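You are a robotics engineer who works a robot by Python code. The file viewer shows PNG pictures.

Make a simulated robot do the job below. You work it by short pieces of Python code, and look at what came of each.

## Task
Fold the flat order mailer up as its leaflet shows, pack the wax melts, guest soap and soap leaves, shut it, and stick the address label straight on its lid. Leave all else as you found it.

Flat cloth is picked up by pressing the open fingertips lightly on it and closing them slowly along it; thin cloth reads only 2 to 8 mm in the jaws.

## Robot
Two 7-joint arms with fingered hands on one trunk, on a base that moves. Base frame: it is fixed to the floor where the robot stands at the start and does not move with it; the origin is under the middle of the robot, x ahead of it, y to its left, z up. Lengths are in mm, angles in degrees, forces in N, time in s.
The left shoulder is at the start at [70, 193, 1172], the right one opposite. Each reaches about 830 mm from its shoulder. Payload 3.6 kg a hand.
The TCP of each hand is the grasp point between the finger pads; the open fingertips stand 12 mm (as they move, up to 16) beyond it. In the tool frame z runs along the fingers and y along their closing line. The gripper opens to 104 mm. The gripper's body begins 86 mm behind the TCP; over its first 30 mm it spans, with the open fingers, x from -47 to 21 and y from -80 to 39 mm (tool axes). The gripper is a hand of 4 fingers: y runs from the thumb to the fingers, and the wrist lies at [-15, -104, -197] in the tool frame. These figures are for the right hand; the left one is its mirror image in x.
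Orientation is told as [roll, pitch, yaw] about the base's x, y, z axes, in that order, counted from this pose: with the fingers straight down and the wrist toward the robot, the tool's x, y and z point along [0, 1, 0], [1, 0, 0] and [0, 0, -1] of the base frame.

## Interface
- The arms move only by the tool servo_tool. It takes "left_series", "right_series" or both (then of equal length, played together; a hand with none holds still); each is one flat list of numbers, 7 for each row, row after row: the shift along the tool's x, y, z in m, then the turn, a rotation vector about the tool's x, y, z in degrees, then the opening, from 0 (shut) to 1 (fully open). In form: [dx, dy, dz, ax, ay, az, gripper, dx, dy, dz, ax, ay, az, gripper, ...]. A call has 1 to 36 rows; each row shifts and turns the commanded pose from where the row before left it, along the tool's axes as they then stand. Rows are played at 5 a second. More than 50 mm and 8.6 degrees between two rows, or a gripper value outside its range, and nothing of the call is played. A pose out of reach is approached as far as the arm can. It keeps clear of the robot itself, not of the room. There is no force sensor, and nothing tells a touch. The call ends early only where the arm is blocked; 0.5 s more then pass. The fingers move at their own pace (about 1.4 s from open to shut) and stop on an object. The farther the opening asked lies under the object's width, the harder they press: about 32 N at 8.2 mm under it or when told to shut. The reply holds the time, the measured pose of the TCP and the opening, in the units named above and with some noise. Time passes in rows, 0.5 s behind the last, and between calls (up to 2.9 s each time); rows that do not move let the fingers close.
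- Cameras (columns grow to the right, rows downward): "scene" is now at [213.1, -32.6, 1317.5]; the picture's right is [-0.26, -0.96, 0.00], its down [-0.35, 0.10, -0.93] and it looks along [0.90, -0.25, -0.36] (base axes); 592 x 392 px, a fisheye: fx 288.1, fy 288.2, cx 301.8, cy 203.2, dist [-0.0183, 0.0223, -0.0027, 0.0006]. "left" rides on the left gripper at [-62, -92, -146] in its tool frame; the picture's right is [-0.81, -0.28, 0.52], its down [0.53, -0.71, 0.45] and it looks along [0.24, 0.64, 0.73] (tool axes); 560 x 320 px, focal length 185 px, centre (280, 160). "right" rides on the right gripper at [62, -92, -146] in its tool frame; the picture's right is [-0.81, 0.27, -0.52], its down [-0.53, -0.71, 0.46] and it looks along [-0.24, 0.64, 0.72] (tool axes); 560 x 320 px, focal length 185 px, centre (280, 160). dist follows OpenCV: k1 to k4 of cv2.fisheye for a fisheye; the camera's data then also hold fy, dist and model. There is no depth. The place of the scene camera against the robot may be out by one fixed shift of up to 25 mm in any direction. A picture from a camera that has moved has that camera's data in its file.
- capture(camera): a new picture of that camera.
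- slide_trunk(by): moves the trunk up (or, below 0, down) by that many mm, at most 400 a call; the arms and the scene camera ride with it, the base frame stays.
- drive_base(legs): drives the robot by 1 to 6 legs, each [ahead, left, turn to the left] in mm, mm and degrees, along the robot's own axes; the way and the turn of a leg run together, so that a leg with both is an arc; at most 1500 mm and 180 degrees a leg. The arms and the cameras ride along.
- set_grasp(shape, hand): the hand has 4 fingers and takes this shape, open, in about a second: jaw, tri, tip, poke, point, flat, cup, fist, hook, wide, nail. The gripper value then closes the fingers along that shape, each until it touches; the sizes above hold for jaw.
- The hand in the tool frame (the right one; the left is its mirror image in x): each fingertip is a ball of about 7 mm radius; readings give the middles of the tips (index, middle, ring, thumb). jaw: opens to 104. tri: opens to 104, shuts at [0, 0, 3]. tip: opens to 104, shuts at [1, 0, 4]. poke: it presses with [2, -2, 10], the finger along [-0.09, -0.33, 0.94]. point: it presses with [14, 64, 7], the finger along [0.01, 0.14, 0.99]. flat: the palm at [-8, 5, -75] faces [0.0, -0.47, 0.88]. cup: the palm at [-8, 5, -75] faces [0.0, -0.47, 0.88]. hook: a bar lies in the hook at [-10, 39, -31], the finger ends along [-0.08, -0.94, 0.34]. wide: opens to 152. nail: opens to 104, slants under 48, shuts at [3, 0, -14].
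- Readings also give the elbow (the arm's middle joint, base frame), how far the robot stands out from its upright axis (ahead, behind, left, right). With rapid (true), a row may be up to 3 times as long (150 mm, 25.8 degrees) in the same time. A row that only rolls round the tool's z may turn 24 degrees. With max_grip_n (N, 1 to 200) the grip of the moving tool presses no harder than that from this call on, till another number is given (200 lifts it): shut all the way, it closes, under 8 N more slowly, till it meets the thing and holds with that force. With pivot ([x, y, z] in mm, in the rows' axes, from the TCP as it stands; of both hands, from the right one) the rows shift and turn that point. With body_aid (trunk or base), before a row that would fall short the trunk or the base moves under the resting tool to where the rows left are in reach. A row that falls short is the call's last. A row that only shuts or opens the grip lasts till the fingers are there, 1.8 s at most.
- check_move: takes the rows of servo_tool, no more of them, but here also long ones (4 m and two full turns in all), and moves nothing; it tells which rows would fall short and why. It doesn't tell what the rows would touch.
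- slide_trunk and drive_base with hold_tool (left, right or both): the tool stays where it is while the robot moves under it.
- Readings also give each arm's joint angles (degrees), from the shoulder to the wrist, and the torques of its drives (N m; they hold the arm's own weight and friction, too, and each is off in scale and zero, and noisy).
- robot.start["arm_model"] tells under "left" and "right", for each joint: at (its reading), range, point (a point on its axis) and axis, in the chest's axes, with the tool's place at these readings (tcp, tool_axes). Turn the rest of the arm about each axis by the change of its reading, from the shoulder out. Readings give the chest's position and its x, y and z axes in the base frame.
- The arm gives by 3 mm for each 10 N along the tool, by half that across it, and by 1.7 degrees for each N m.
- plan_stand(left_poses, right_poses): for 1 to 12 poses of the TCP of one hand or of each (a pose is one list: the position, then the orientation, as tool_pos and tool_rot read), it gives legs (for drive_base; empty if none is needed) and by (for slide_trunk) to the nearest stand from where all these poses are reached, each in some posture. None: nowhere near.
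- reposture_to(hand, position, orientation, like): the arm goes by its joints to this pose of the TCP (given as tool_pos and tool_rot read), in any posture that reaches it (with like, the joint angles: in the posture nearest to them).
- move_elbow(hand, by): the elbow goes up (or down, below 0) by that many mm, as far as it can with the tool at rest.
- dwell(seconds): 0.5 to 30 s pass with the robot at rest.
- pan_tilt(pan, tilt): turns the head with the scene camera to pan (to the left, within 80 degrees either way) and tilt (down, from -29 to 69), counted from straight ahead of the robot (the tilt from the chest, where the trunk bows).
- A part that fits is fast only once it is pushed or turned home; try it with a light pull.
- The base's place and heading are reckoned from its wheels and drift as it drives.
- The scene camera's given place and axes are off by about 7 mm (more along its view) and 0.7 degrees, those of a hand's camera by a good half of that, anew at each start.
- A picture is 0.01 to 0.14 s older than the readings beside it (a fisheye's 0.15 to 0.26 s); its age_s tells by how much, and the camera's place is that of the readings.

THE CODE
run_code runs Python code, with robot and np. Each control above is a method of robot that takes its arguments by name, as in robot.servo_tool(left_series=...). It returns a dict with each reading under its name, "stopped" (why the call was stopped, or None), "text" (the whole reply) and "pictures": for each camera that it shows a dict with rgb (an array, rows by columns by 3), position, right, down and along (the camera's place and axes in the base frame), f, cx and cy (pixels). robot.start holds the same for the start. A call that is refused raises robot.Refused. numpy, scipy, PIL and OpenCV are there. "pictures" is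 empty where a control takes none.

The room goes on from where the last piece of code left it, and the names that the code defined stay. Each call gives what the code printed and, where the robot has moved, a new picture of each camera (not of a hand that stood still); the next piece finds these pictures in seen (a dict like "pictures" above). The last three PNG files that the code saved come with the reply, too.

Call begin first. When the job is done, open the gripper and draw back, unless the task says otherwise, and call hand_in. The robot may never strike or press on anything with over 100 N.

Request:
begin()

```text
The code runs in /workdir/runs/start0.
time_s: 0.0
left_tool_pos: [507.6, -20.7, 1034.5]
left_tool_rot: [0.0, 0.0, 0.0]
left_gripper_width: 103.8
left_shape: jaw
left_fingertips: [[-6.1, 58.1, 3.4], [10.9, 59.2, 3.8], [27.8, 60.4, 0.0], [-0.9, -58.9, 1.8]]
left_joint angles: [96.7, 12.2, -55.5, 110.0, 36.4, -115.2, 66.4]
left_joint torques: [14.9, -2.57, 5.15, 2.89, -0.46, 0.35, -0.02]
left_elbow: [366.1, 234.2, 1076.0]
right_tool_pos: [371.2, -418.1, 1019.7]
right_tool_rot: [0.0, 0.0, 0.0]
right_gripper_width: 103.5
right_shape: jaw
right_fingertips: [[6.0, 58.1, 3.0], [-11.4, 58.5, 3.8], [-28.1, 58.6, -0.1], [-0.3, -58.8, 2.1]]
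right_joint angles: [32.8, 146.7, -43.0, 128.7, 11.2, 6.5, 116.6]
right_joint torques: [4.65, 9.54, 2.98, -3.18, -0.03, -0.27, -0.09]
right_elbow: [70.2, -378.8, 1425.2]
trunk travel left (down, up): [-405.0, 131.0]
robot x, y, heading: [2.8, 0.0, 0.1]
stands out: [583.0, 260.0, 302.0, 507.0]
chest position: [51.2, -0.7, 1181.5]
chest axes: [[0.8842, 0.0, -0.4671], [0.0, 1.0, 0.0], [0.4671, 0.0, 0.8842]]
head pan, tilt: [-15.3, 21.2]
at 0 s; pictures: scene, right, left
```

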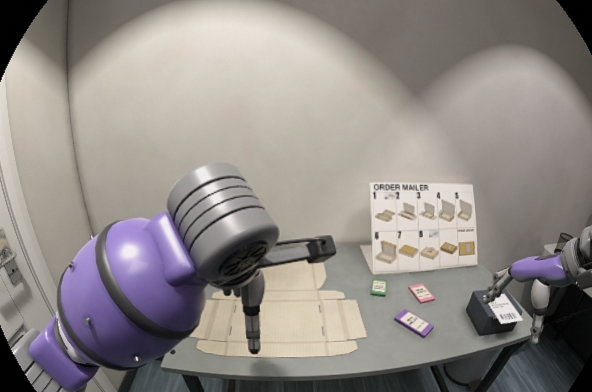

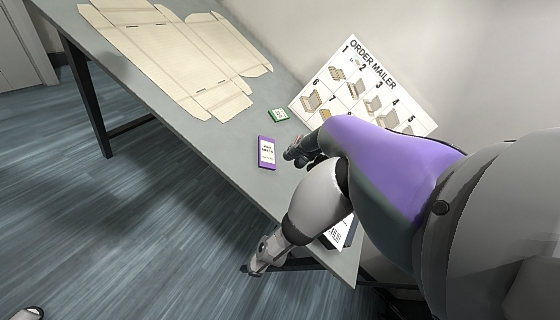

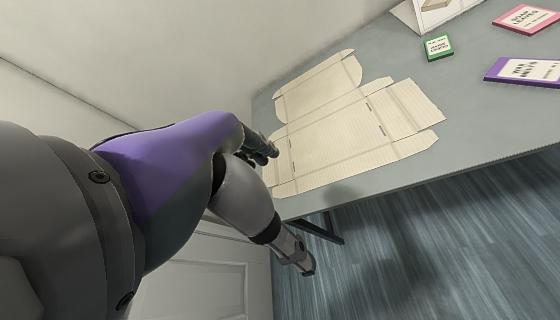

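```python
import numpy as np, cv2, json
from PIL import Image
print(robot.start.keys())
for k,v in robot.start.items():
    if k not in('pictures','text'): print(k, v)
for c,p in robot.start['pictures'].items():
    print(c,{k:(v if k!='rgb' else v.shape) for k,v in p.items()})
im=robot.start['pictures']['scene']['rgb']
Image.fromarray(im[170:290,350:490]).resize((1120,960),Image.LANCZOS).save('a.png')
```

```text
dict_keys(['stopped', 'text', 'time_s', 'left_tool_pos', 'left_tool_rot', 'left_gripper_width', 'left_shape', 'left_fingertips', 'left_joint angles', 'left_joint torques', 'left_elbow', 'right_tool_pos', 'right_tool_rot', 'right_gripper_width', 'right_shape', 'right_fingertips', 'right_joint angles', 'right_joint torques', 'right_elbow', 'trunk travel left (down, up)', 'robot x, y, heading', 'stands out', 'chest position', 'chest axes', 'head pan, tilt', 'pictures', 'arm_model'])
stopped None
time_s 0.0
left_tool_pos [507.6, -20.7, 1034.5]
left_tool_rot [0.0, 0.0, 0.0]
left_gripper_width 103.8
left_shape jaw
left_fingertips [[-6.1, 58.1, 3.4], [10.9, 59.2, 3.8], [27.8, 60.4, 0.0], [-0.9, -58.9, 1.8]]
left_joint angles [96.7, 12.2, -55.5, 110.0, 36.4, -115.2, 66.4]
left_joint torques [14.9, -2.57, 5.15, 2.89, -0.46, 0.35, -0.02]
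left_elbow [366.1, 234.2, 1076.0]
right_tool_pos [371.2, -418.1, 1019.7]
right_tool_rot [0.0, 0.0, 0.0]
right_gripper_width 103.5
right_shape jaw
right_fingertips [[6.0, 58.1, 3.0], [-11.4, 58.5, 3.8], [-28.1, 58.6, -0.1], [-0.3, -58.8, 2.1]]
right_joint angles [32.8, 146.7, -43.0, 128.7, 11.2, 6.5, 116.6]
right_joint torques [4.65, 9.54, 2.98, -3.18, -0.03, -0.27, -0.09]
right_elbow [70.2, -378.8, 1425.2]
trunk travel left (down, up) [-405.0, 131.0]
robot x, y, heading [2.8, 0.0, 0.1]
stands out [583.0, 260.0, 302.0, 507.0]
chest position [51.2, -0.7, 1181.5]
chest axes [[0.8842, 0.0, -0.4671], [0.0, 1.0, 0.0], [0.4671, 0.0, 0.8842]]
head pan, tilt [-15.3, 21.2]
arm_model {'left': {'at': [96.66, 12.23, -55.48, 109.98, 36.4, -115.17, 66.37], 'range': [[-66.0, 170.0], [-23.0, 147.0], [-147.0, 147.0], [2.0, 144.0], [-164.0, 164.0], [-115.0, 115.0], [-172.0, 172.0]], 'point': [[20.0, 124.6, 0.0], [20.0, 192.6, 0.0], [110.9, 212.4, 10.6], [326.0, 235.2, 52.4], [332.4, 156.6, 108.2], [287.3, -5.8, 208.0], [337.1, -5.8, 184.6]], 'axis': [[0.0, -1.0, 0.0], [-0.1161, 0.0, 0.9932], [-0.9707, -0.2119, -0.1134], [0.2149, -0.5538, -0.8045], [0.2304, 0.8292, -0.5093], [-0.3902, -0.4007, -0.829], [-0.9048, 0.0001, 0.4258]], 'slides': [False, False, False, False, False, False, False], 'tcp': [471.7, -20.8, 82.2], 'tool_axes': [[0.0001, 1.0, 0.0], [0.8846, -0.0001, 0.4663], [0.4663, 0.0, -0.8846]]}, 'right': {'at': [32.75, 146.68, -42.99, 128.69, 11.16, 6.48, 116.61], 'range': [[-66.0, 170.0], [-23.0, 147.0], [-147.0, 147.0], [2.0, 144.0], [-164.0, 164.0], [-115.0, 115.0], [-172.0, 172.0]], 'point': [[20.0, -124.6, 0.0], [20.0, -192.6, 0.0], [-22.3, -244.0, 65.8], [-97.2, -380.6, 221.6], [-7.7, -412.9, 204.4], [172.7, -432.7, 130.7], [222.5, -432.7, 107.3]], 'axis': [[0.0, -1.0, 0.0], [-0.841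, 0.0, -0.541], [-0.4521, -0.5494, 0.7027], [0.356, 0.6112, 0.7069], [0.921, -0.1012, -0.3763], [0.3799, 0.4477, 0.8095], [0.9053, -0.0003, -0.4248]], 'slides': [False, False, False, False, False, False, False], 'tcp': [357.2, -417.7, 5.1], 'tool_axes': [[0.0004, 1.0, 0.0001], [0.8841, -0.0004, 0.4674], [0.4674, -0.0001, -0.8841]]}}
scene {'position': array([ 213.1,  -32.6, 1317.5]), 'right': array([-0.2633, -0.9647,  0.    ]), 'down': array([-0.3491,  0.0953, -0.9322]), 'along': array([ 0.8993, -0.2455, -0.3619]), 'f': 288.1, 'cx': 301.8, 'cy': 203.2, 'fy': 288.2, 'dist': array([-0.0183,  0.0223, -0.0027,  0.0006]), 'model': 'fisheye', 'age_s': 0.186, 'rgb': (392, 592, 3)}
right {'position': array([ 277.5, -355.2, 1165.8]), 'right': array([ 0.2743, -0.8107,  0.5174]), 'down': array([-0.7128, -0.5324, -0.4565]), 'along': array([ 0.6455, -0.2435, -0.7238]), 'f': 184.8, 'cx': 280.0, 'cy': 160.0, 'age_s': 0.025, 'rgb': (320, 560, 3)}
left {'position': array([ 414.5,  -83.4, 1179.7]), 'right': array([-0.2759, -0.8098, -0.5179]), 'down': array([-0.7127,  0.5339, -0.455 ]), 'along': array([ 0.6449,  0.2435, -0.7244]), 'f': 184.8, 'cx': 280.0, 'cy': 160.0, 'age_s': 0.042, 'rgb': (320, 560, 3)}
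at 0 s; pictures: a.png
```

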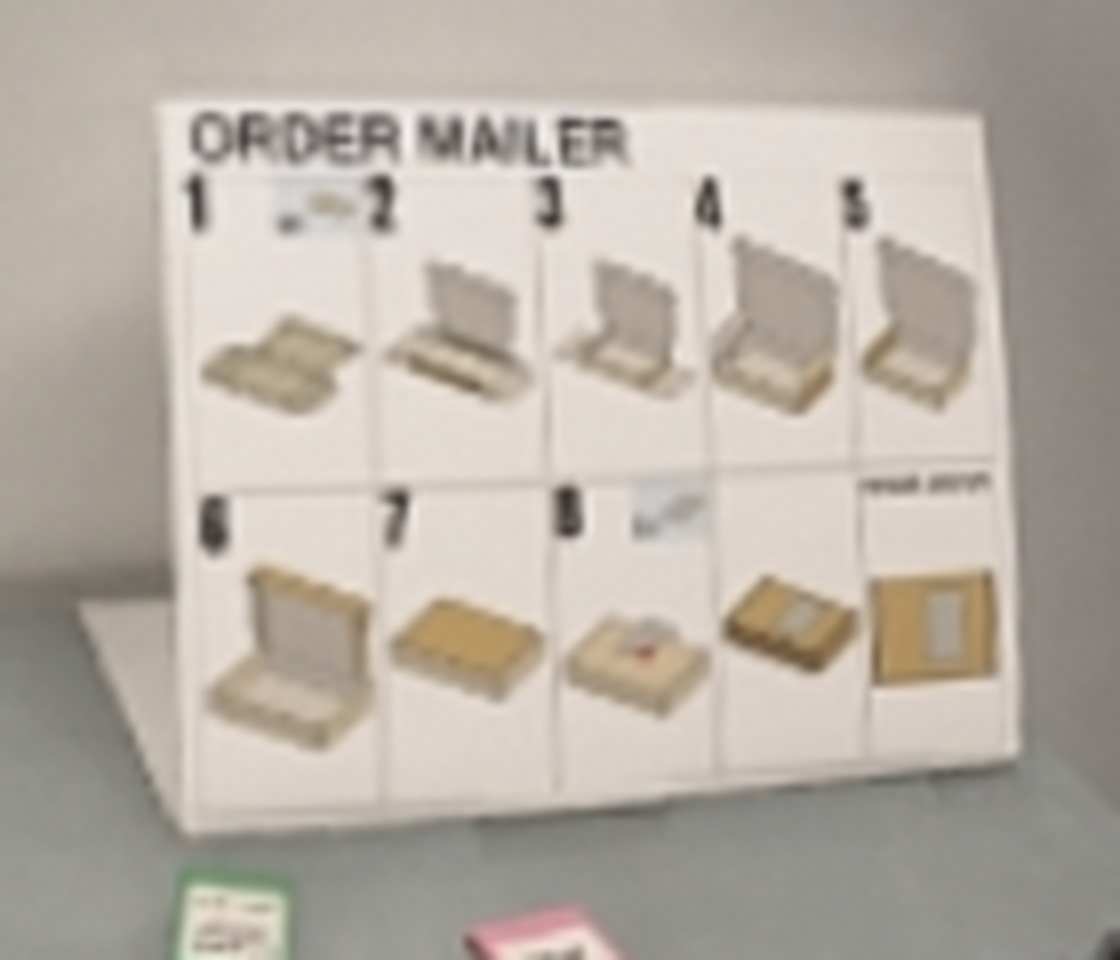

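```python
from scipy.spatial.transform import Rotation as Rot
import time
R0=np.array([[0,1,0],[1,0,0],[0,0,-1.]]).T
def rpy2R(r): return Rot.from_euler('xyz',r,degrees=True).as_matrix()@R0
def R2rpy(R): return Rot.from_matrix(R@R0.T).as_euler('xyz',degrees=True)
def ray(p,u,v):
    if p.get('model')=='fisheye':
        K=np.array([[p['f'],0,p['cx']],[0,p['fy'],p['cy']],[0,0,1.]])
        x=(u-p['cx'])/p['f']; y=(v-p['cy'])/p['fy']; td=np.hypot(x,y); th=td; k=p['dist']
        for i in range(20):
            th=td/(1+k[0]*th**2+k[1]*th**4+k[2]*th**6+k[3]*th**8)
        s=np.sin(th)/max(td,1e-9)
        d=x*s*np.array(p['right'])+y*s*np.array(p['down'])+np.cos(th)*np.array(p['along'])
    else:
        d=(u-p['cx'])/p['f']*np.array(p['right'])+(v-p['cy'])/p['f']*np.array(p['down'])+np.array(p['along'])
    return np.array(p['position'],float), d/np.linalg.norm(d)
def proj(p,X):
    X=np.atleast_2d(np.array(X,float))-np.array(p['position'])
    x=X@np.array(p['right']);y=X@np.array(p['down']);z=X@np.array(p['along'])
    if p.get('model')=='fisheye':
        r=np.hypot(x,y); th=np.arctan2(r,z);k=p['dist']
        td=th*(1+k[0]*th**2+k[1]*th**4+k[2]*th**6+k[3]*th**8)
        s=td/np.maximum(r,1e-9)
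        return np.stack([p['cx']+p['f']*x*s,p['cy']+p['fy']*y*s],1)
    z=np.where(z>1e-3,z,np.nan)
    return np.stack([p['cx']+p['f']*x/z,p['cy']+p['f']*y/z],1)
def onz(p,u,v,z):
    o,d=ray(p,u,v); return o+d*(z-o[2])/d[2]
def tri(obs):
    A=np.zeros((3,3));b=np.zeros(3);rs=[]
    for p,u,v in obs:
        o,d=ray(p,u,v);M=np.eye(3)-np.outer(d,d);A+=M;b+=M@o;rs.append((o,M))
    X=np.linalg.solve(A,b)
    return X,[round(float(np.linalg.norm(M@(X-o))),1) for o,M in rs]
def zoom(p,box=None,s=3,name='a.png',grid=0):
    im=p['rgb'] if isinstance(p,dict) else p
    if box is None: box=(0,0,im.shape[1],im.shape[0])
    x0,y0,x1,y1=box
    o=cv2.resize(np.ascontiguousarray(im[y0:y1,x0:x1]),None,fx=s,fy=s,interpolation=cv2.INTER_CUBIC)
    if grid:
        for x in range((x0//grid+1)*grid,x1,grid):
            X=int((x-x0+.5)*s); cv2.line(o,(X,0),(X,8),(255,0,0),1); cv2.putText(o,str(x),(X-12,20),0,0.4,(255,0,0),1)
        for y in range((y0//grid+1)*grid,y1,grid):
            Y=int((y-y0+.5)*s); cv2.line(o,(0,Y),(8,Y),(255,0,0),1); cv2.putText(o,str(y),(10,Y+4),0,0.4,(255,0,0),1)
    if name: Image.fromarray(o).save(name)
    return o
np.set_printoptions(precision=1,suppress=True,linewidth=160)
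S=robot.start['pictures']
print(tri([(S['scene'],379,288),(S['left'],438,46),(S['right'],278,115)]))
print(tri([(S['scene'],414,322),(S['left'],530,70),(S['right'],267,152)]))
zoom(S['scene'],(150,230,560,392),3,'a.png',20)
zoom(S['left'],(240,0,560,220),4,'b.png',20)
zoom(S['right'],(40,0,460,260),3,'c.png',20)
```

```text
(array([ 781.8, -421.5,  792.7]), [5.2, 2.3, 7.4])
(array([ 612.3, -438. ,  796.6]), [6.1, 0.7, 5.4])
at 0 s; pictures: a.png, b.png, c.png
```

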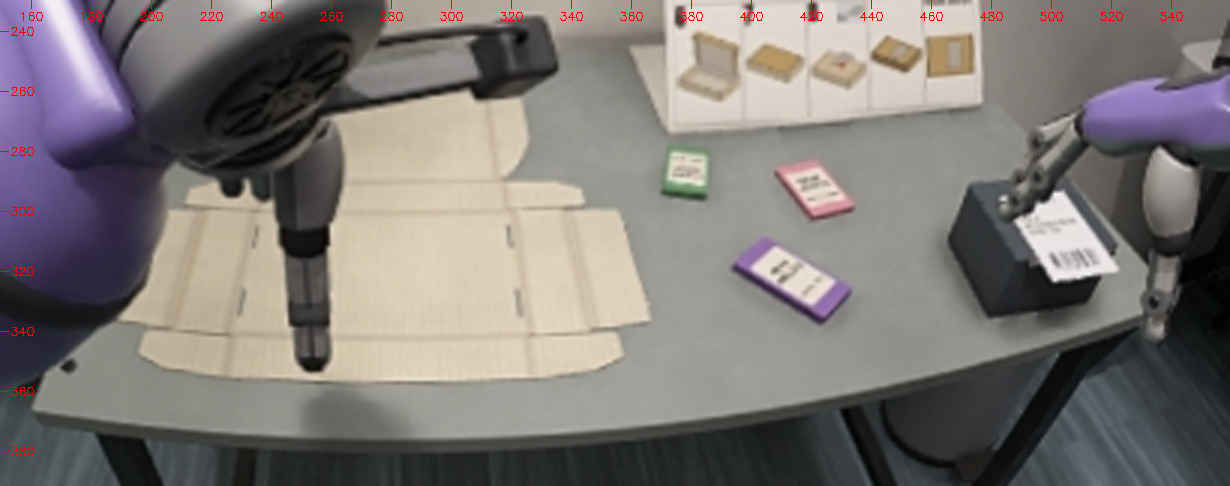

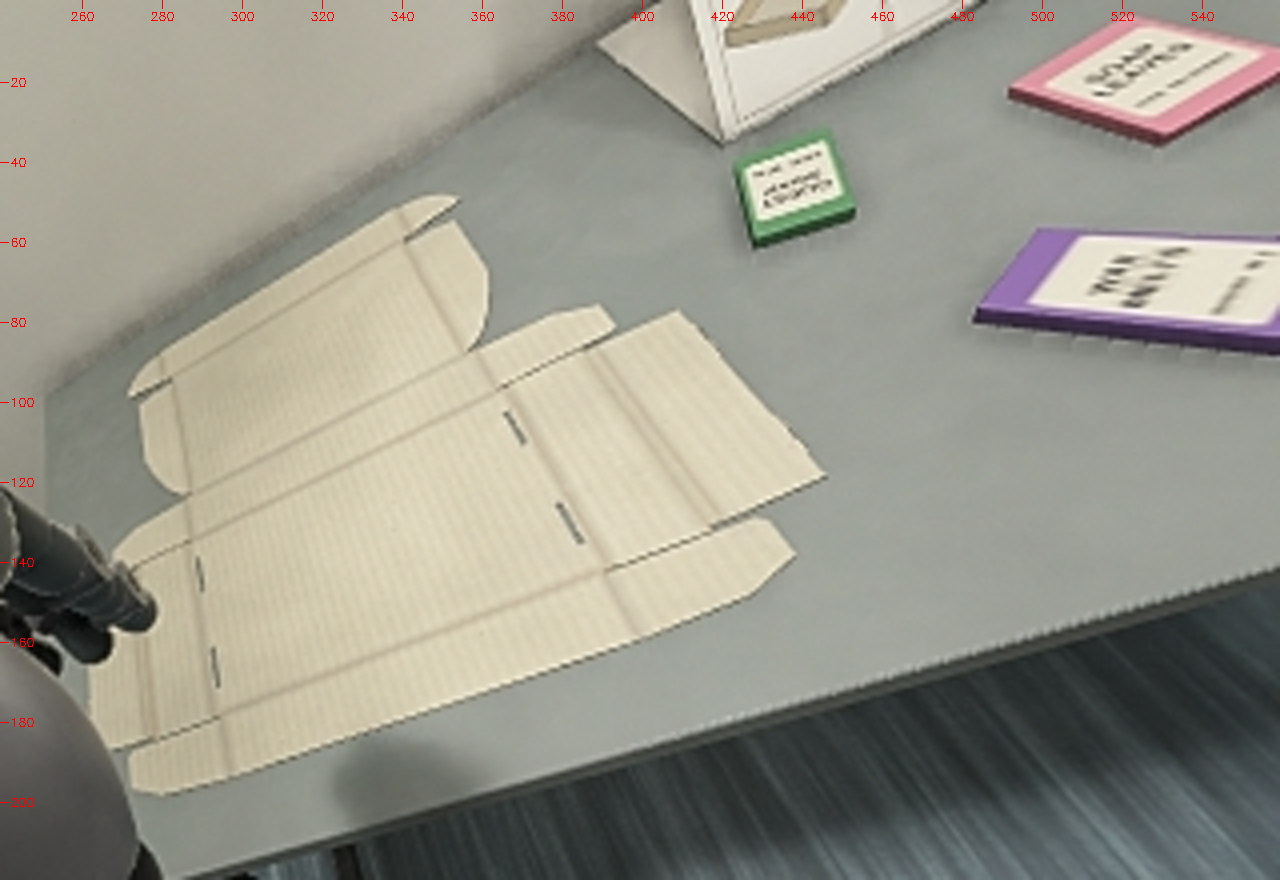

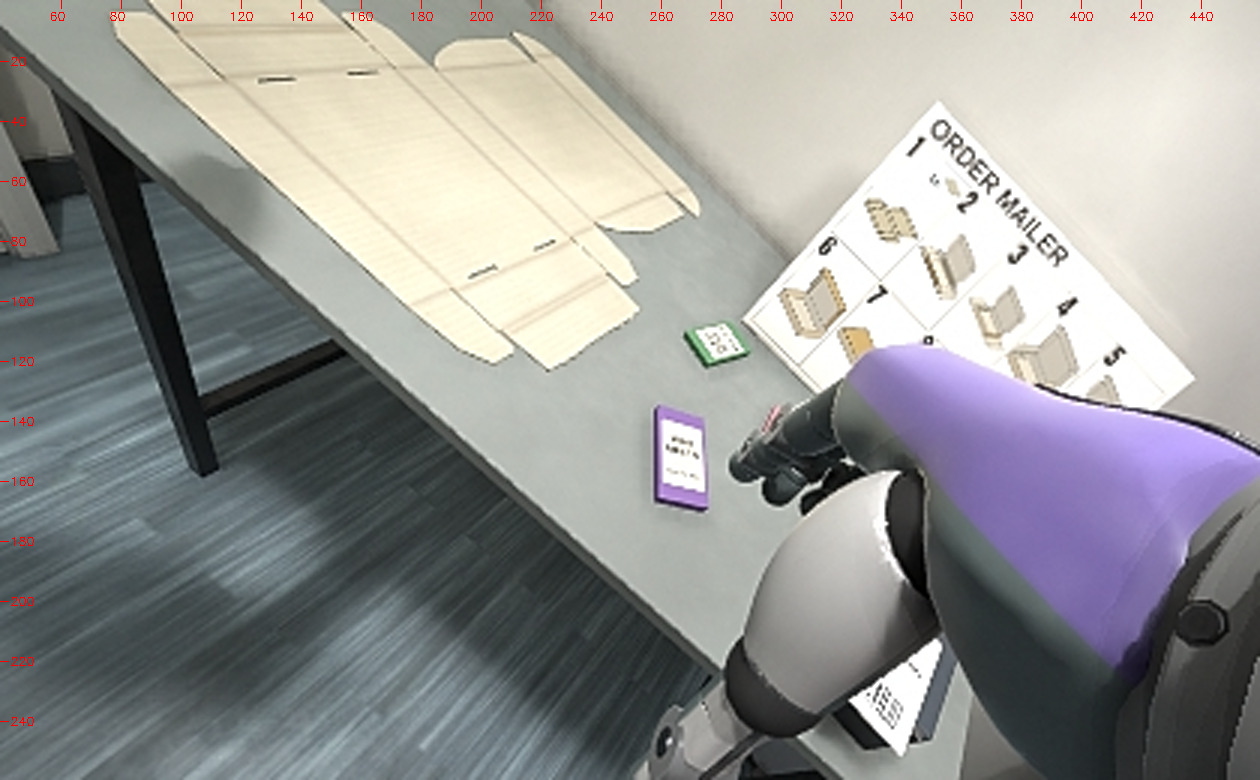

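```python
print('leaf BL',tri([(S['scene'],373,274),(S['left'],420.5,35),(S['right'],287,106)]))
print('leaf TL',tri([(S['scene'],369.5,182.5),(S['right'],352,33)]))
print('leaf TR',tri([(S['scene'],473,184),(S['right'],438,126)]))
print('side corner near',tri([(S['scene'],366,337),(S['left'],446,119),(S['right'],222.5,122.5)]))
print('side corner far',tri([(S['scene'],355.5,299.5),(S['left'],409,77),(S['right'],252,103)]))
print('slot',tri([(S['scene'],322.5,330),(S['left'],382,130),(S['right'],200,90)]))
print('slot',tri([(S['scene'],319.5,308),(S['left'],368,106),(S['right'],221,81)]))
print('slot',tri([(S['scene'],230,330),(S['left'],293,166),(S['right'],131.5,25.5)]))
for uv in [(161,366),(300,377),(530,335),(485,265),(340,244),(479,335),(477,265)]:
    print(uv,onz(S['scene'],*uv,785))
```

```text
leaf BL (array([ 852.2, -435.6,  792.7]), [6.5, 1.8, 5.8])
leaf TL (array([ 989.2, -467.4, 1049.7]), [3.6, 3.6])
leaf TR (array([ 913.6, -883.9, 1043.2]), [1.9, 1.9])
side corner near (array([ 614.2, -299.7,  793.4]), [6.7, 3.0, 4.0])
side corner far (array([ 754. , -331.8,  792.3]), [7.8, 1.4, 7.2])
slot (array([ 666.5, -206.1,  795.5]), [8.6, 3.8, 5.8])
slot (array([ 748.7, -224.3,  794.1]), [8.3, 3.6, 5.7])
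slot (array([714.6,  12.2, 798.4]), [8.7, 6.0, 5.1])
(161, 366) [638.7 181.4 785. ]
(300, 377) [ 561.9 -123.9  785. ]
(530, 335) [ 419.6 -731.3  785. ]
(485, 265) [ 755.7 -877.   785. ]
(340, 244) [1087.5 -420.9  785. ]
(479, 335) [ 504.8 -588.5  785. ]
(477, 265) [ 770.2 -844.7  785. ]
at 0 s; pictures: none, as the robot has not moved
```

```python
AM=robot.start['arm_model']
last=dict(robot.start)
cmd={h:[np.array(last[h+'_tool_pos'],float),rpy2R(last[h+'_tool_rot']),1.0] for h in('left','right')}
pics=dict(S)
def upd(r):
    global last
    last.update({k:v for k,v in r.items() if k!='pictures'})
    if r.get('pictures'): pics.update(r['pictures'])
    if r.get('stopped'): print('STOPPED:',r['stopped'])
    return r
def meas(h): return np.array(last[h+'_tool_pos'],float),rpy2R(last[h+'_tool_rot'])
def sync(h=None):
    for k in ([h] if h else ['left','right']):
        cmd[k][0],cmd[k][1]=meas(k)
def fk(h,q,chest=None):
    m=AM[h]; R=np.eye(3); t=np.zeros(3); pts=[];axs=[]
    for i in range(7):
        a=np.array(m['axis'][i]);a=a/np.linalg.norm(a);p=np.array(m['point'][i])
        pts.append(R@p+t);axs.append(R@a)
        Ri=Rot.from_rotvec(a*np.radians(q[i]-m['at'][i])).as_matrix()
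        t=R@(p-Ri@p)+t; R=R@Ri
    P=R@np.array(m['tcp'])+t; Rt=R@np.array(m['tool_axes']).T
    if chest is None: chest=(np.array(last['chest position']),np.array(last['chest axes']).T)
    c,C=chest
    return C@P+c, C@Rt, np.array([C@x+c for x in pts]), np.array([C@x for x in axs])
for h in('left','right'):
    P,R,pts,ax=fk(h,last[h+'_joint angles']); print(P,R2rpy(R));print(pts)
    P,R,pts,ax=fk(h,[0]*7,(np.zeros(3),np.eye(3))); print('zero',P);print(np.round(R,2).tolist());print(pts);print(np.round(ax,2).tolist())
def rows_for(h,way,n=None,vmax=40,wmax=7.5,start=None):
    # way: list of (pos,R,grip); returns rows
    p,R,g=start if start is not None else cmd[h]; rows=[]
    for i,(p2,R2,g2) in enumerate(way):
        p2=p if p2 is None else np.array(p2,float); R2=R if R2 is None else R2; g2=g if g2 is None else g2
        rv=Rot.from_matrix(R.T@R2).as_rotvec()
        k=n[i] if n is not None else nsteps(p,R,p2,R2,vmax,wmax)
        Rc=R
        for j in range(k):
            d=Rc.T@(p2-p)/k/1000
            rows.append(list(d)+list(np.degrees(rv)/k)+[float(np.clip(g+(g2-g)*(j+1)/k,0,1))])
            Rc=Rc@Rot.from_rotvec(rv/k).as_matrix()
        p,R,g=p2,R2,g2
    return rows,[p,R,g]
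def nsteps(p,R,p2,R2,vmax,wmax):
    a=np.degrees(np.linalg.norm(Rot.from_matrix(R.T@R2).as_rotvec()))
    return max(1,int(np.ceil(max(np.linalg.norm(p2-p)/vmax,a/wmax)-1e-9)))
def flat(rows): return [float(x) for r in rows for x in r]
rows,end=rows_for('left',[([450,230,1080],None,None)])
print(robot.check_move(left_series=flat(rows))['text'])
```

```text
[ 506.5  -21.7 1034.1] [ 0.  0. -0.]
[[  68.9  123.9 1172.2]
 [  68.9  191.9 1172.2]
 [ 154.2  211.7 1139.1]
 [ 364.   234.3 1075.7]
 [ 395.6  155.7 1122.1]
 [ 402.1   -6.7 1231.4]
 [ 435.3   -6.7 1187.5]]
zero [ -15.3  177.8 -820.4]
[[0.0, 0.8, -0.6], [1.0, 0.0, 0.0], [0.0, -0.6, -0.8]]
[[  20.   124.6    0. ]
 [  20.   192.6    0. ]
 [  20.   192.6  -93.6]
 [  49.2  192.6 -312. ]
 [  20.1  192.6 -404.1]
 [  20.   192.7 -600. ]
 [  20.1  192.7 -655. ]]
[[0.0, -1.0, 0.0], [1.0, 0.0, 0.0], [-0.0, -0.0, 1.0], [-0.0, -1.0, -0.0], [0.0, -0.0, 1.0], [-0.0, -1.0, -0.0], [-0.0, -0.0, 1.0]]
[ 369.4 -418.3 1019.4] [ 0.  -0.1 -0. ]
[[  68.9 -125.3 1172.2]
 [  68.9 -193.3 1172.2]
 [  62.1 -244.7 1250.1]
 [  68.5 -381.2 1422.9]
 [ 139.7 -413.5 1365.9]
 [ 264.9 -433.4 1216.6]
 [ 298.  -433.4 1172.7]]
zero [ -15.3 -177.4 -820.4]
[[0.0, 0.8, -0.6], [1.0, 0.0, 0.0], [0.0, -0.6, -0.8]]
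[[  20.  -124.6    0. ]
 [  20.  -192.6    0. ]
 [  20.  -192.6  -93.6]
 [  49.2 -192.6 -312. ]
 [  19.9 -192.5 -404.2]
 [  20.  -192.5 -600. ]
 [  20.  -192.5 -655.1]]
[[0.0, -1.0, 0.0], [-1.0, 0.0, -0.0], [-0.0, 0.0, -1.0], [-0.0, -1.0, -0.0], [0.0, 0.0, -1.0], [-0.0, -1.0, -0.0], [0.0, 0.0, -1.0]]
every row is in reach
left fingertips at the last pose, as now bent (base frame): [[508.0, 224.0, 1076.0], [509.0, 241.0, 1075.0], [510.0, 258.0, 1079.0], [391.0, 230.0, 1077.0]]
at 0 s; pictures: scene
```

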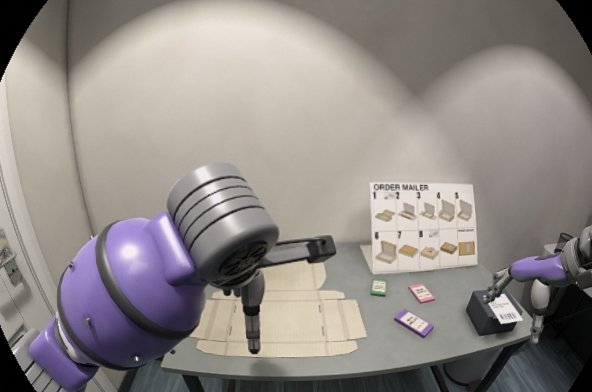

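```python
def go(left=None,right=None,vmax=40,wmax=7.5,hold=0,quiet=False,n=None,**kw):
    ways={h:w for h,w in(('left',left),('right',right)) if w is not None}
    ways={h:(w if isinstance(w,list) else [w]) for h,w in ways.items()}
    L=max(len(w) for w in ways.values())
    for h in ways: ways[h]=[tuple(w)+(None,)*(3-len(w)) for w in ways[h]]+[(None,None,None)]*(L-len(ways[h]))
    ns=[1]*L
    for h,w in ways.items():
        p,R,g=cmd[h]
        for i,(p2,R2,g2) in enumerate(w):
            p2=p if p2 is None else np.array(p2,float);R2=R if R2 is None else R2
            ns[i]=max(ns[i],nsteps(p,R,p2,R2,vmax,wmax));p,R=p2,R2
    if n is not None: ns=[max(a,b) for a,b in zip(ns,n if isinstance(n,list) else [n]*L)]
    rows={};ends={}
    for h,w in ways.items():
        rows[h],ends[h]=rows_for(h,w,ns)
        rows[h]+=[[0]*6+[ends[h][2]]]*hold
    N=len(next(iter(rows.values())))
    for i in range(0,N,36):
        r=upd(robot.servo_tool(**{h+'_series':flat(rows[h][i:i+36]) for h in rows},**kw))
        head=r['text'].split('time_s')[0].strip()
        if r['stopped'] or head:
            print('NOTE:',head)
        if r['stopped']:
            for h in rows: sync(h); cmd[h][2]=rows[h][min(i+35,N-1)][6]
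            st(); return r
    for h in rows: cmd[h]=ends[h]
    if not quiet: st(*rows)
    return r
def st(*hs):
    for h in hs or('left','right'):
        p,R=meas(h)
        e=np.degrees(np.linalg.norm(Rot.from_matrix(cmd[h][1].T@R).as_rotvec()))
        print(h,p,np.array(last[h+'_tool_rot']),'err',p-cmd[h][0],round(e,1),'w',last[h+'_gripper_width'],'q',np.round(last[h+'_joint angles']).astype(int).tolist())
r=go(left=([430,230,1080],None,None))
print(r['text'])
r=upd(robot.pan_tilt(pan=-15,tilt=20+0))
r=upd(robot.pan_tilt(pan=-15,tilt=45)); print(r['text']); print({k:v for k,v in pics['scene'].items() if k!='rgb'})
```

```text
left [ 430.3  232.8 1077.5] [-0.1 -0.1 -0.1] err [ 0.3  2.8 -2.5] 0.2 w 103.8 q [106, 71, -53, 136, 73, -93, 59]
time_s: 1.9
left_tool_pos: [430.3, 232.8, 1077.5]
left_tool_rot: [-0.1, -0.1, -0.1]
left_gripper_width: 103.8
left_shape: jaw
left_fingertips: [[-6.1, 58.1, 3.4], [10.9, 59.2, 3.8], [27.8, 60.4, 0.0], [-0.9, -58.9, 1.8]]
left_joint angles: [106.3, 71.2, -52.6, 135.8, 73.4, -93.3, 59.1]
left_joint torques: [8.88, 0.29, 4.82, -0.33, -0.44, 0.44, -0.12]
left_elbow: [193.2, 479.7, 1162.7]
right_tool_pos: [371.0, -418.1, 1019.8]
right_tool_rot: [0.0, 0.0, 0.0]
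right_gripper_width: 103.5
right_shape: jaw
right_fingertips: [[6.0, 58.1, 3.0], [-11.4, 58.5, 3.8], [-28.1, 58.6, -0.1], [-0.3, -58.8, 2.1]]
right_joint angles: [32.8, 146.7, -43.0, 128.7, 11.2, 6.5, 116.6]
right_joint torques: [4.32, 9.82, 3.24, -2.83, 0.0, -0.34, -0.09]
right_elbow: [69.4, -381.6, 1421.1]
left joints allow a turn about the tool's z of: [220.0, -130.0]
trunk travel left (down, up): [-405.0, 131.0]
robot x, y, heading: [2.8, 0.0, 0.1]
stands out: [505.0, 260.0, 551.0, 507.0]
chest position: [51.0, -0.6, 1181.3]
chest axes: [[0.8842, -0.0001, -0.4671], [0.0001, 1.0, 0.0], [0.4671, 0.0, 0.8842]]
head pan, tilt: [-15.3, 21.2]
time_s: 4.2
left_tool_pos: [430.7, 232.9, 1077.8]
left_tool_rot: [0.0, 0.0, 0.0]
left_gripper_width: 103.8
left_shape: jaw
left_fingertips: [[-6.1, 58.1, 3.4], [10.9, 59.2, 3.8], [27.8, 60.4, 0.0], [-0.9, -58.9, 1.8]]
left_joint angles: [106.4, 71.0, -52.6, 135.7, 73.5, -93.6, 59.2]
left_joint torques: [8.5, 0.45, 5.05, 0.03, -0.39, 0.38, -0.11]
left_elbow: [193.2, 478.1, 1162.9]
right_tool_pos: [371.2, -418.1, 1019.7]
right_tool_rot: [0.0, 0.0, 0.0]
right_gripper_width: 103.5
right_shape: jaw
right_fingertips: [[6.0, 58.1, 3.0], [-11.4, 58.5, 3.8], [-28.1, 58.6, -0.1], [-0.3, -58.8, 2.1]]
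right_joint angles: [32.8, 146.7, -43.0, 128.7, 11.2, 6.5, 116.6]
right_joint torques: [4.8, 9.29, 2.94, -3.18, 0.0, -0.28, -0.09]
right_elbow: [68.6, -381.0, 1422.0]
trunk travel left (down, up): [-405.0, 131.0]
robot x, y, heading: [2.8, 0.0, 0.1]
stands out: [506.0, 260.0, 551.0, 507.0]
chest position: [51.2, -0.7, 1181.3]
chest axes: [[0.8841, 0.0, -0.4673], [0.0, 1.0, 0.0], [0.4673, 0.0, 0.8841]]
head pan, tilt: [-15.1, 45.1]
{'position': array([ 213.1,  -32.6, 1317.5]), 'right': array([-0.3, -1. ,  0. ]), 'down': array([-0.3,  0.1, -0.9]), 'along': array([ 0.9, -0.2, -0.4]), 'f': 288.1, 'cx': 301.8, 'cy': 203.2, 'fy': 288.2, 'dist': array([-0.,  0., -0.,  0.]), 'model': 'fisheye', 'age_s': 0.186}
at 4 s; pictures: scene, left
```

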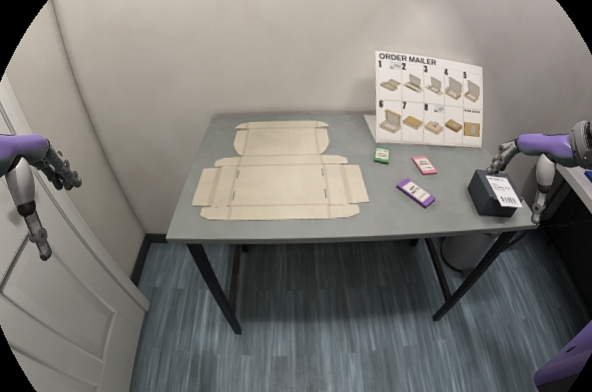

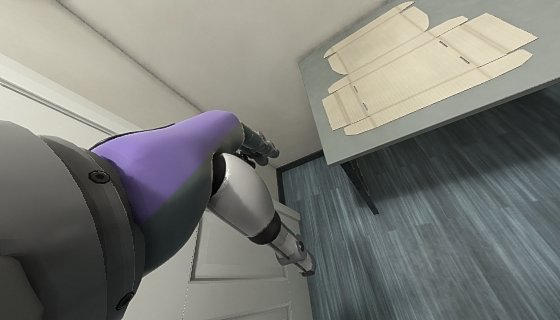

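```python
def cap(*cs):
    for c in cs:
        r=upd(robot.capture(camera=c))
    return pics[cs[0]] if len(cs)==1 else [pics[c] for c in cs]
p=cap('scene')
print({k:v for k,v in p.items() if k!='rgb'})
for n_,uv,z in [('floor corner',(150,241),0),('left wall floor',(130,285),0),('door edge',(150,308),0),('door',(130,380),0),('tFL',(167,238),790),('tFR',(536,225),790),('tBL',(213,115),790),('tB',(360,114),790),('legFL',(238,333),0),('legFR',(437,319),0),('bin',(465,268),0),('side',(560,175),750)]:
    print(n_,onz(p,*uv,z))
zoom(p,(150,40,592,260),3,'a.png',20)
```

```text
{'position': array([ 194.8,  -27.2, 1269. ]), 'right': array([-0.3, -1. ,  0. ]), 'down': array([-0.7,  0.2, -0.7]), 'along': array([ 0.7, -0.2, -0.7]), 'f': 288.1, 'cx': 301.8, 'cy': 203.2, 'fy': 288.2, 'dist': array([-0.,  0., -0.,  0.]), 'model': 'fisheye', 'age_s': 0.209}
floor corner [1343.6  616.     0. ]
left wall floor [1048.3  723.5    0. ]
door edge [888.4 589.1   0. ]
door [513.3 705.6   0. ]
tFL [628.  171.9 790. ]
tFR [ 402.4 -761.9  790. ]
tBL [1191.6   48.1  790. ]
tB [1044.7 -476.1  790. ]
legFL [683.3 143.4   0. ]
legFR [ 468.1 -789.     0. ]
bin [  672.3 -1117.8     0. ]
side [  575.6 -1237.9   750. ]
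at 4 s; pictures: a.png
```

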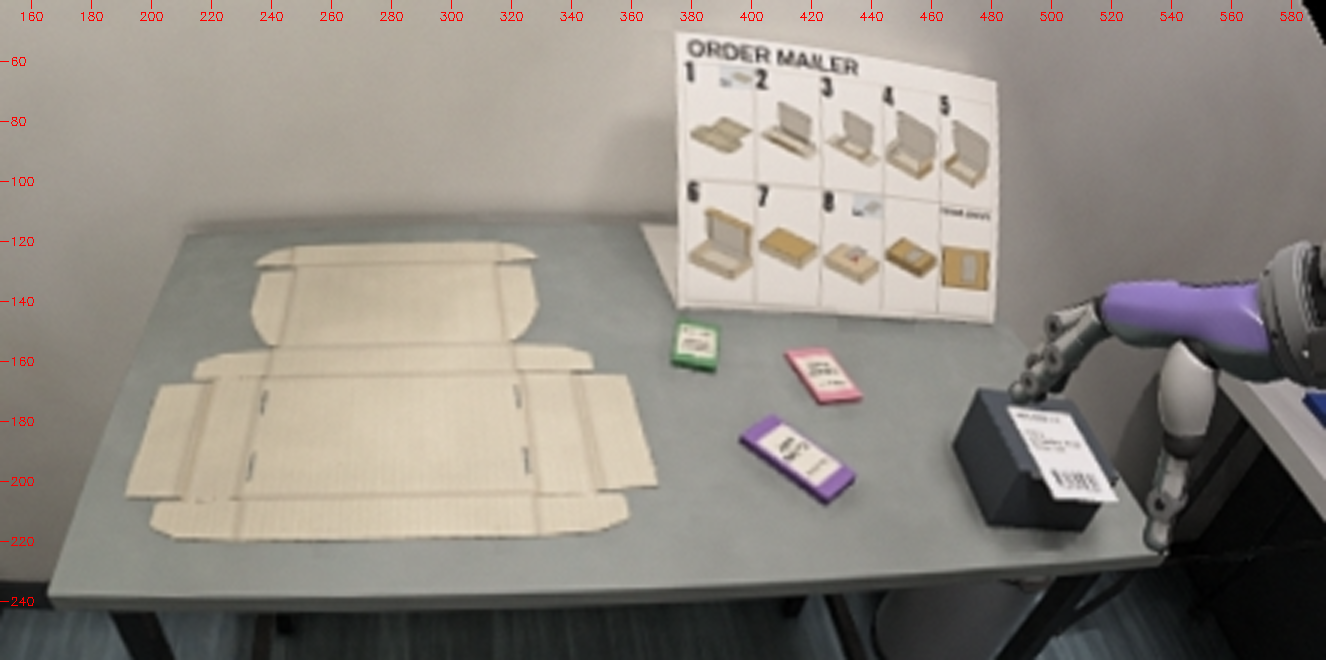

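```python
def drive(legs,**kw):
    r=upd(robot.drive_base(legs=legs,**kw)); head=r['text'].split('time_s')[0].strip()
    if head: print('NOTE',head)
    sync(); print('base',last['robot x, y, heading'],last['stands out']); return r
def trunk(by,**kw):
    r=upd(robot.slide_trunk(by=by,**kw)); head=r['text'].split('time_s')[0].strip()
    if head: print('NOTE',head)
    sync(); print('chest',last['chest position'],last['chest axes'][0],last['trunk travel left (down, up)']); return r
r=drive([[0,0,-13.5],[170,-230,0]])
st()
```

```text
base [114.8, -251.7, -13.4] [506.0, 260.0, 551.0, 508.0]
left [ 583.8 -129.5 1077.7] [  0.    0.1 -13.5] err [0. 0. 0.] 0.0 w 103.8 q [106, 71, -53, 136, 74, -94, 59]
right [ 374.2 -745.9 1020. ] [  0.1  -0.1 -13.4] err [0. 0. 0.] 0.0 w 103.8 q [33, 147, -43, 129, 11, 6, 117]
at 8 s; pictures: scene, right, left
```

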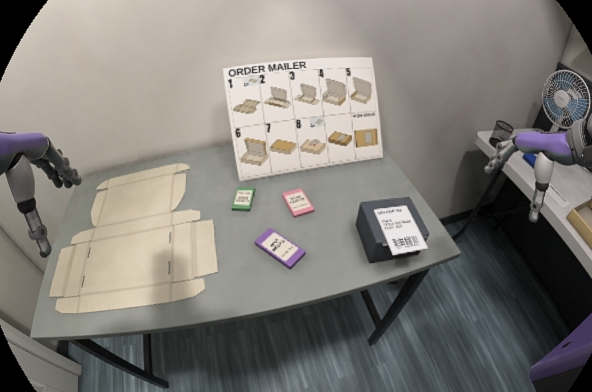

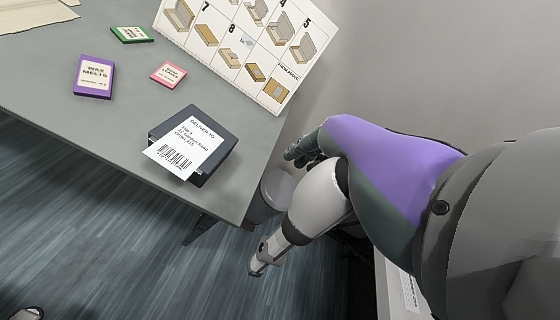

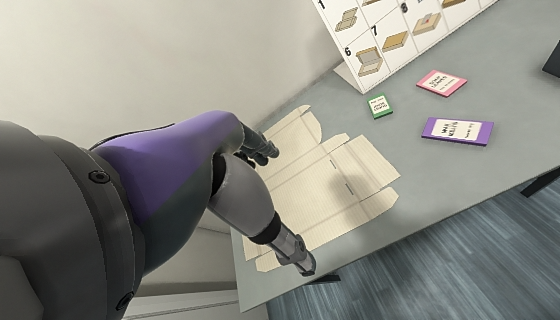

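```python
ps,pr,pl=cap('scene','right','left')
BL=tri([(ps,238,180),(pr,152,27),(pl,361,94),(S['left'],420.5,35),(S['right'],287,106)]);print(BL)
BR=tri([(ps,383,158),(pr,277,117),(p,481,147)]);print(BR)
TL=tri([(ps,224,68),(S['right'],352,33),(p,375,51)]);print(TL)
TR=tri([(ps,372,57),(S['right'],438,126),(p,482,67),(pr,339,24)]);print(TR)
BL,BR,TL,TR=BL[0],BR[0],TL[0],TR[0]
ex=(BR-BL+TR-TL)/2; ey=(TL-BL+TR-BR)/2; nl=np.cross(ex,ey); nl/=np.linalg.norm(nl); print(np.linalg.norm(ex),np.linalg.norm(ey),nl*100)
from scipy.optimize import least_squares
def ik(h,P,R,q0=None,chest=None,wq=0.02):
    rg=np.array(AM[h]['range']); q0=np.array(last[h+'_joint angles'] if q0 is None else q0,float)
    q0=np.clip(q0,rg[:,0]+1,rg[:,1]-1)
    def f(q):
        p_,R_,_,_=fk(h,q,chest)
        return np.r_[p_-P,np.degrees(Rot.from_matrix(R.T@R_).as_rotvec())*3,wq*(q-q0)]
    s=least_squares(f,q0,bounds=(rg[:,0]+.5,rg[:,1]-.5))
    return s.x,float(np.linalg.norm(s.fun[:6]))
CAM={}
for h,pp in(('right',pr),('left',pl)):
    P,R=meas(h); CAM[h]=(R.T@(pp['position']-P),R.T@np.array([pp['right'],pp['down'],pp['along']]).T); print(CAM[h][0],np.round(CAM[h][1].T,3).tolist())
def lookpose(h,target,dirn,dist,uv,Rpref):
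    c,C=CAM[h]; d=C@np.array([(uv[0]-280)/184.8,(uv[1]-160)/184.8,1]); d/=np.linalg.norm(d)
    dirn=np.array(dirn,float);dirn/=np.linalg.norm(dirn)
    a=Rpref@d; v=np.cross(a,dirn); ang=np.arctan2(np.linalg.norm(v),a@dirn)
    R=Rot.from_rotvec(v/max(np.linalg.norm(v),1e-9)*ang).as_matrix()@Rpref
    return np.array(target)-dirn*dist-R@c,R
for a,b in[(0.15,0.7),(0.5,0.7),(0.85,0.7),(0.15,0.25),(0.85,0.25)]:
    T=BL+a*ex+b*ey
    P,R=lookpose('right',T,-nl,195,(170,120),rpy2R([0,-20,-50]))
    print(P,R2rpy(R),(P-T)@nl,ik('right',P,R,[60,30,0,80,0,0,90]))
```

```text
(array([ 860.2, -437. ,  786.8]), [12.9, 4.3, 6.7, 2.2, 5.3])
(array([ 758.1, -839.9,  793.8]), [3.6, 3.7, 1.4])
(array([ 987.9, -474.5, 1049.4]), [10.0, 9.1, 1.5])
(array([ 886.3, -860.6, 1052.3]), [4.7, 5.4, 3.0, 4.6])
407.4811540968348 291.7680354763333 [-86.3  22.9  45. ]
[  62.   -89.9 -146.1] [[-0.809, 0.276, -0.519], [-0.534, -0.713, 0.454], [-0.245, 0.644, 0.725]]
[ -60.7  -93.  -146.9] [[-0.81, -0.274, 0.518], [0.532, -0.713, 0.456], [0.245, 0.645, 0.724]]
[ 846.5 -598.3  953.3] [  9.3 -24.  -43. ] 49.82799253865123 (array([ 85.6,   4.4, -27.1,  54.6, -15.7, -60.1,  56.1]), 0.015499457303489715)
[ 810.9 -736.4  955. ] [  9.3 -24.  -43. ] 49.82799253865118 (array([ 84.8,  20.4, -26. ,  56.3,   0.5, -52.9,  46.9]), 0.01671569972491565)
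[ 775.2 -874.5  956.8] [  9.3 -24.  -43. ] 49.82799253865123 (array([ 92. ,  28.6, -22. ,  36. ,  18. , -37.3,  26. ]), 0.044315832949358674)
[ 788.9 -585.2  836.1] [  9.3 -24.  -43. ] 49.827992538651216 (array([ 67.2,   6.9, -27.2,  66. , -24.1, -56.1,  63.7]), 0.01299203469484796)
[ 717.6 -861.4  839.5] [  9.3 -24.  -43. ] 49.82799253865123 (array([ 72.3,  37. , -30.3,  51.9,  14.3, -30.9,  46.9]), 0.026207708827269832)
at 8 s; pictures: none, as the robot has not moved
```

```python
def repost(h,P,R,like=None):
    kw={} if like is None else {'like':[float(x) for x in like]}
    r=upd(robot.reposture_to(hand=h,position=[float(x) for x in P],orientation=[float(x) for x in R2rpy(R)],**kw))
    head=r['text'].split('time_s')[0].strip()
    if head: print('NOTE',head)
    sync(h); st(h); return r
go(right=([450,-680,1120],None,0.0))
Rv=rpy2R([9.3,-24,-43])
q,e=ik('right',np.array([620,-620,1080.]),Rv,[70,40,-30,80,0,-55,50]);print(q,e)
repost('right',[620,-620,1080],Rv,q)
```

```text
right [ 408.2 -722.7 1059.3] [  0.4  -0.2 -12.8] err [-41.8 -42.7 -60.7] 0.7 w 57.5 q [36, 147, -32, 128, -38, 14, 172]
[  75.1   35.4  -26.1  123.5    9.3 -105.2   55.9] 0.009041210867562363
right [ 620.2 -619.7 1080. ] [  9.4 -23.9 -43.2] err [0. 0. 0.] 0.0 w 52.4 q [94, 52, -54, 123, 25, -98, 79]
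at 12 s; pictures: scene, right
```

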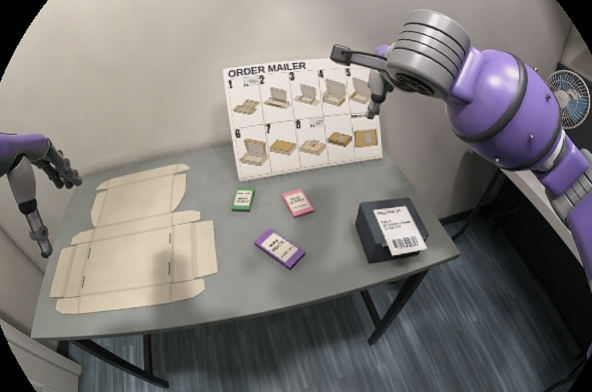

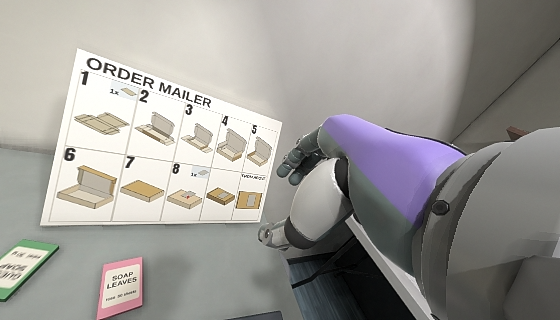

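```python
STD=('time_s','left_','right_','trunk travel','robot x','stands out','chest ','head pan','left joints allow','right joints allow')
def extra(r):
    return ' | '.join(l for l in r['text'].split('\n') if l.strip() and not l.startswith(STD))
def go(left=None,right=None,vmax=40,wmax=7.5,hold=0,quiet=False,n=None,**kw):
    ways={h:w for h,w in(('left',left),('right',right)) if w is not None}
    ways={h:(w if isinstance(w,list) else [w]) for h,w in ways.items()}
    L=max(len(w) for w in ways.values())
    for h in ways: ways[h]=[tuple(w)+(None,)*(3-len(w)) for w in ways[h]]+[(None,None,None)]*(L-len(ways[h]))
    ns=[1]*L
    for h,w in ways.items():
        p,R,g=cmd[h]
        for i,(p2,R2,g2) in enumerate(w):
            p2=p if p2 is None else np.array(p2,float);R2=R if R2 is None else R2
            ns[i]=max(ns[i],nsteps(p,R,p2,R2,vmax,wmax));p,R=p2,R2
    if n is not None: ns=[max(a,b) for a,b in zip(ns,n if isinstance(n,list) else [n]*L)]
    rows={};ends={}
    for h,w in ways.items():
        rows[h],ends[h]=rows_for(h,w,ns)
        rows[h]+=[[0]*6+[ends[h][2]]]*hold
    N=len(next(iter(rows.values())))
    for i in range(0,N,36):
        r=upd(robot.servo_tool(**{h+'_series':flat(rows[h][i:i+36]) for h in rows},**kw))
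        ex_=extra(r)
        if ex_: print('NOTE:',ex_)
        if r['stopped'] or 'short' in ex_ or 'reach' in ex_:
            for h in rows: sync(h); cmd[h][2]=rows[h][min(i+35,N-1)][6]
            st(); raise RuntimeError('move ended early')
    for h in rows: cmd[h]=ends[h]
    if not quiet: st(*rows)
    return r
def rect_leaf(p,a0,a1,b0,b1,s=5):
    W=int((a1-a0)*408*s);H=int((b1-b0)*292*s)
    A,B=np.meshgrid(np.linspace(a0,a1,W),np.linspace(b1,b0,H))
    X=BL+A.reshape(-1,1)*ex+B.reshape(-1,1)*ey
    uv=proj(p,X).astype(np.float32).reshape(H,W,2)
    return cv2.remap(p['rgb'],uv[...,0],uv[...,1],cv2.INTER_CUBIC)
LV={}
for i,(a,b) in enumerate([(0.2,0.65),(0.5,0.65),(0.8,0.65)]):
    T=BL+a*ex+b*ey
    P,R=lookpose('right',T,-nl,178,(165,125),rpy2R([0,-20,-50]))
    print((P-T)@nl)
    go(right=(P,R,0.0),hold=2)
    LV[i]=cap('right')
    Image.fromarray(rect_leaf(LV[i],a-0.27,a+0.27,0.4,0.98,5)).save('abc'[i]+'.png')
```

```text
33.13464870431964
right [ 848.7 -620.4  938.5] [  9.6 -25.7 -43.9] err [-1.8  2.3  2.2] 0.4 w 0.0 q [97, 17, -64, 51, 6, -57, 78]
33.13464870431964
right [ 822.9 -741.   937.5] [  9.7 -25.7 -43.9] err [ 2.9  0.  -0.3] 0.4 w 0.0 q [96, 28, -62, 49, 14, -45, 70]
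33.134648704319666
right [ 790.8 -858.4  939.2] [  9.7 -25.7 -43.9] err [ 1.4  1.  -0. ] 0.4 w 0.0 q [100, 32, -61, 31, 31, -28, 49]
at 17 s; pictures: scene, right, a.png, b.png, c.png
```

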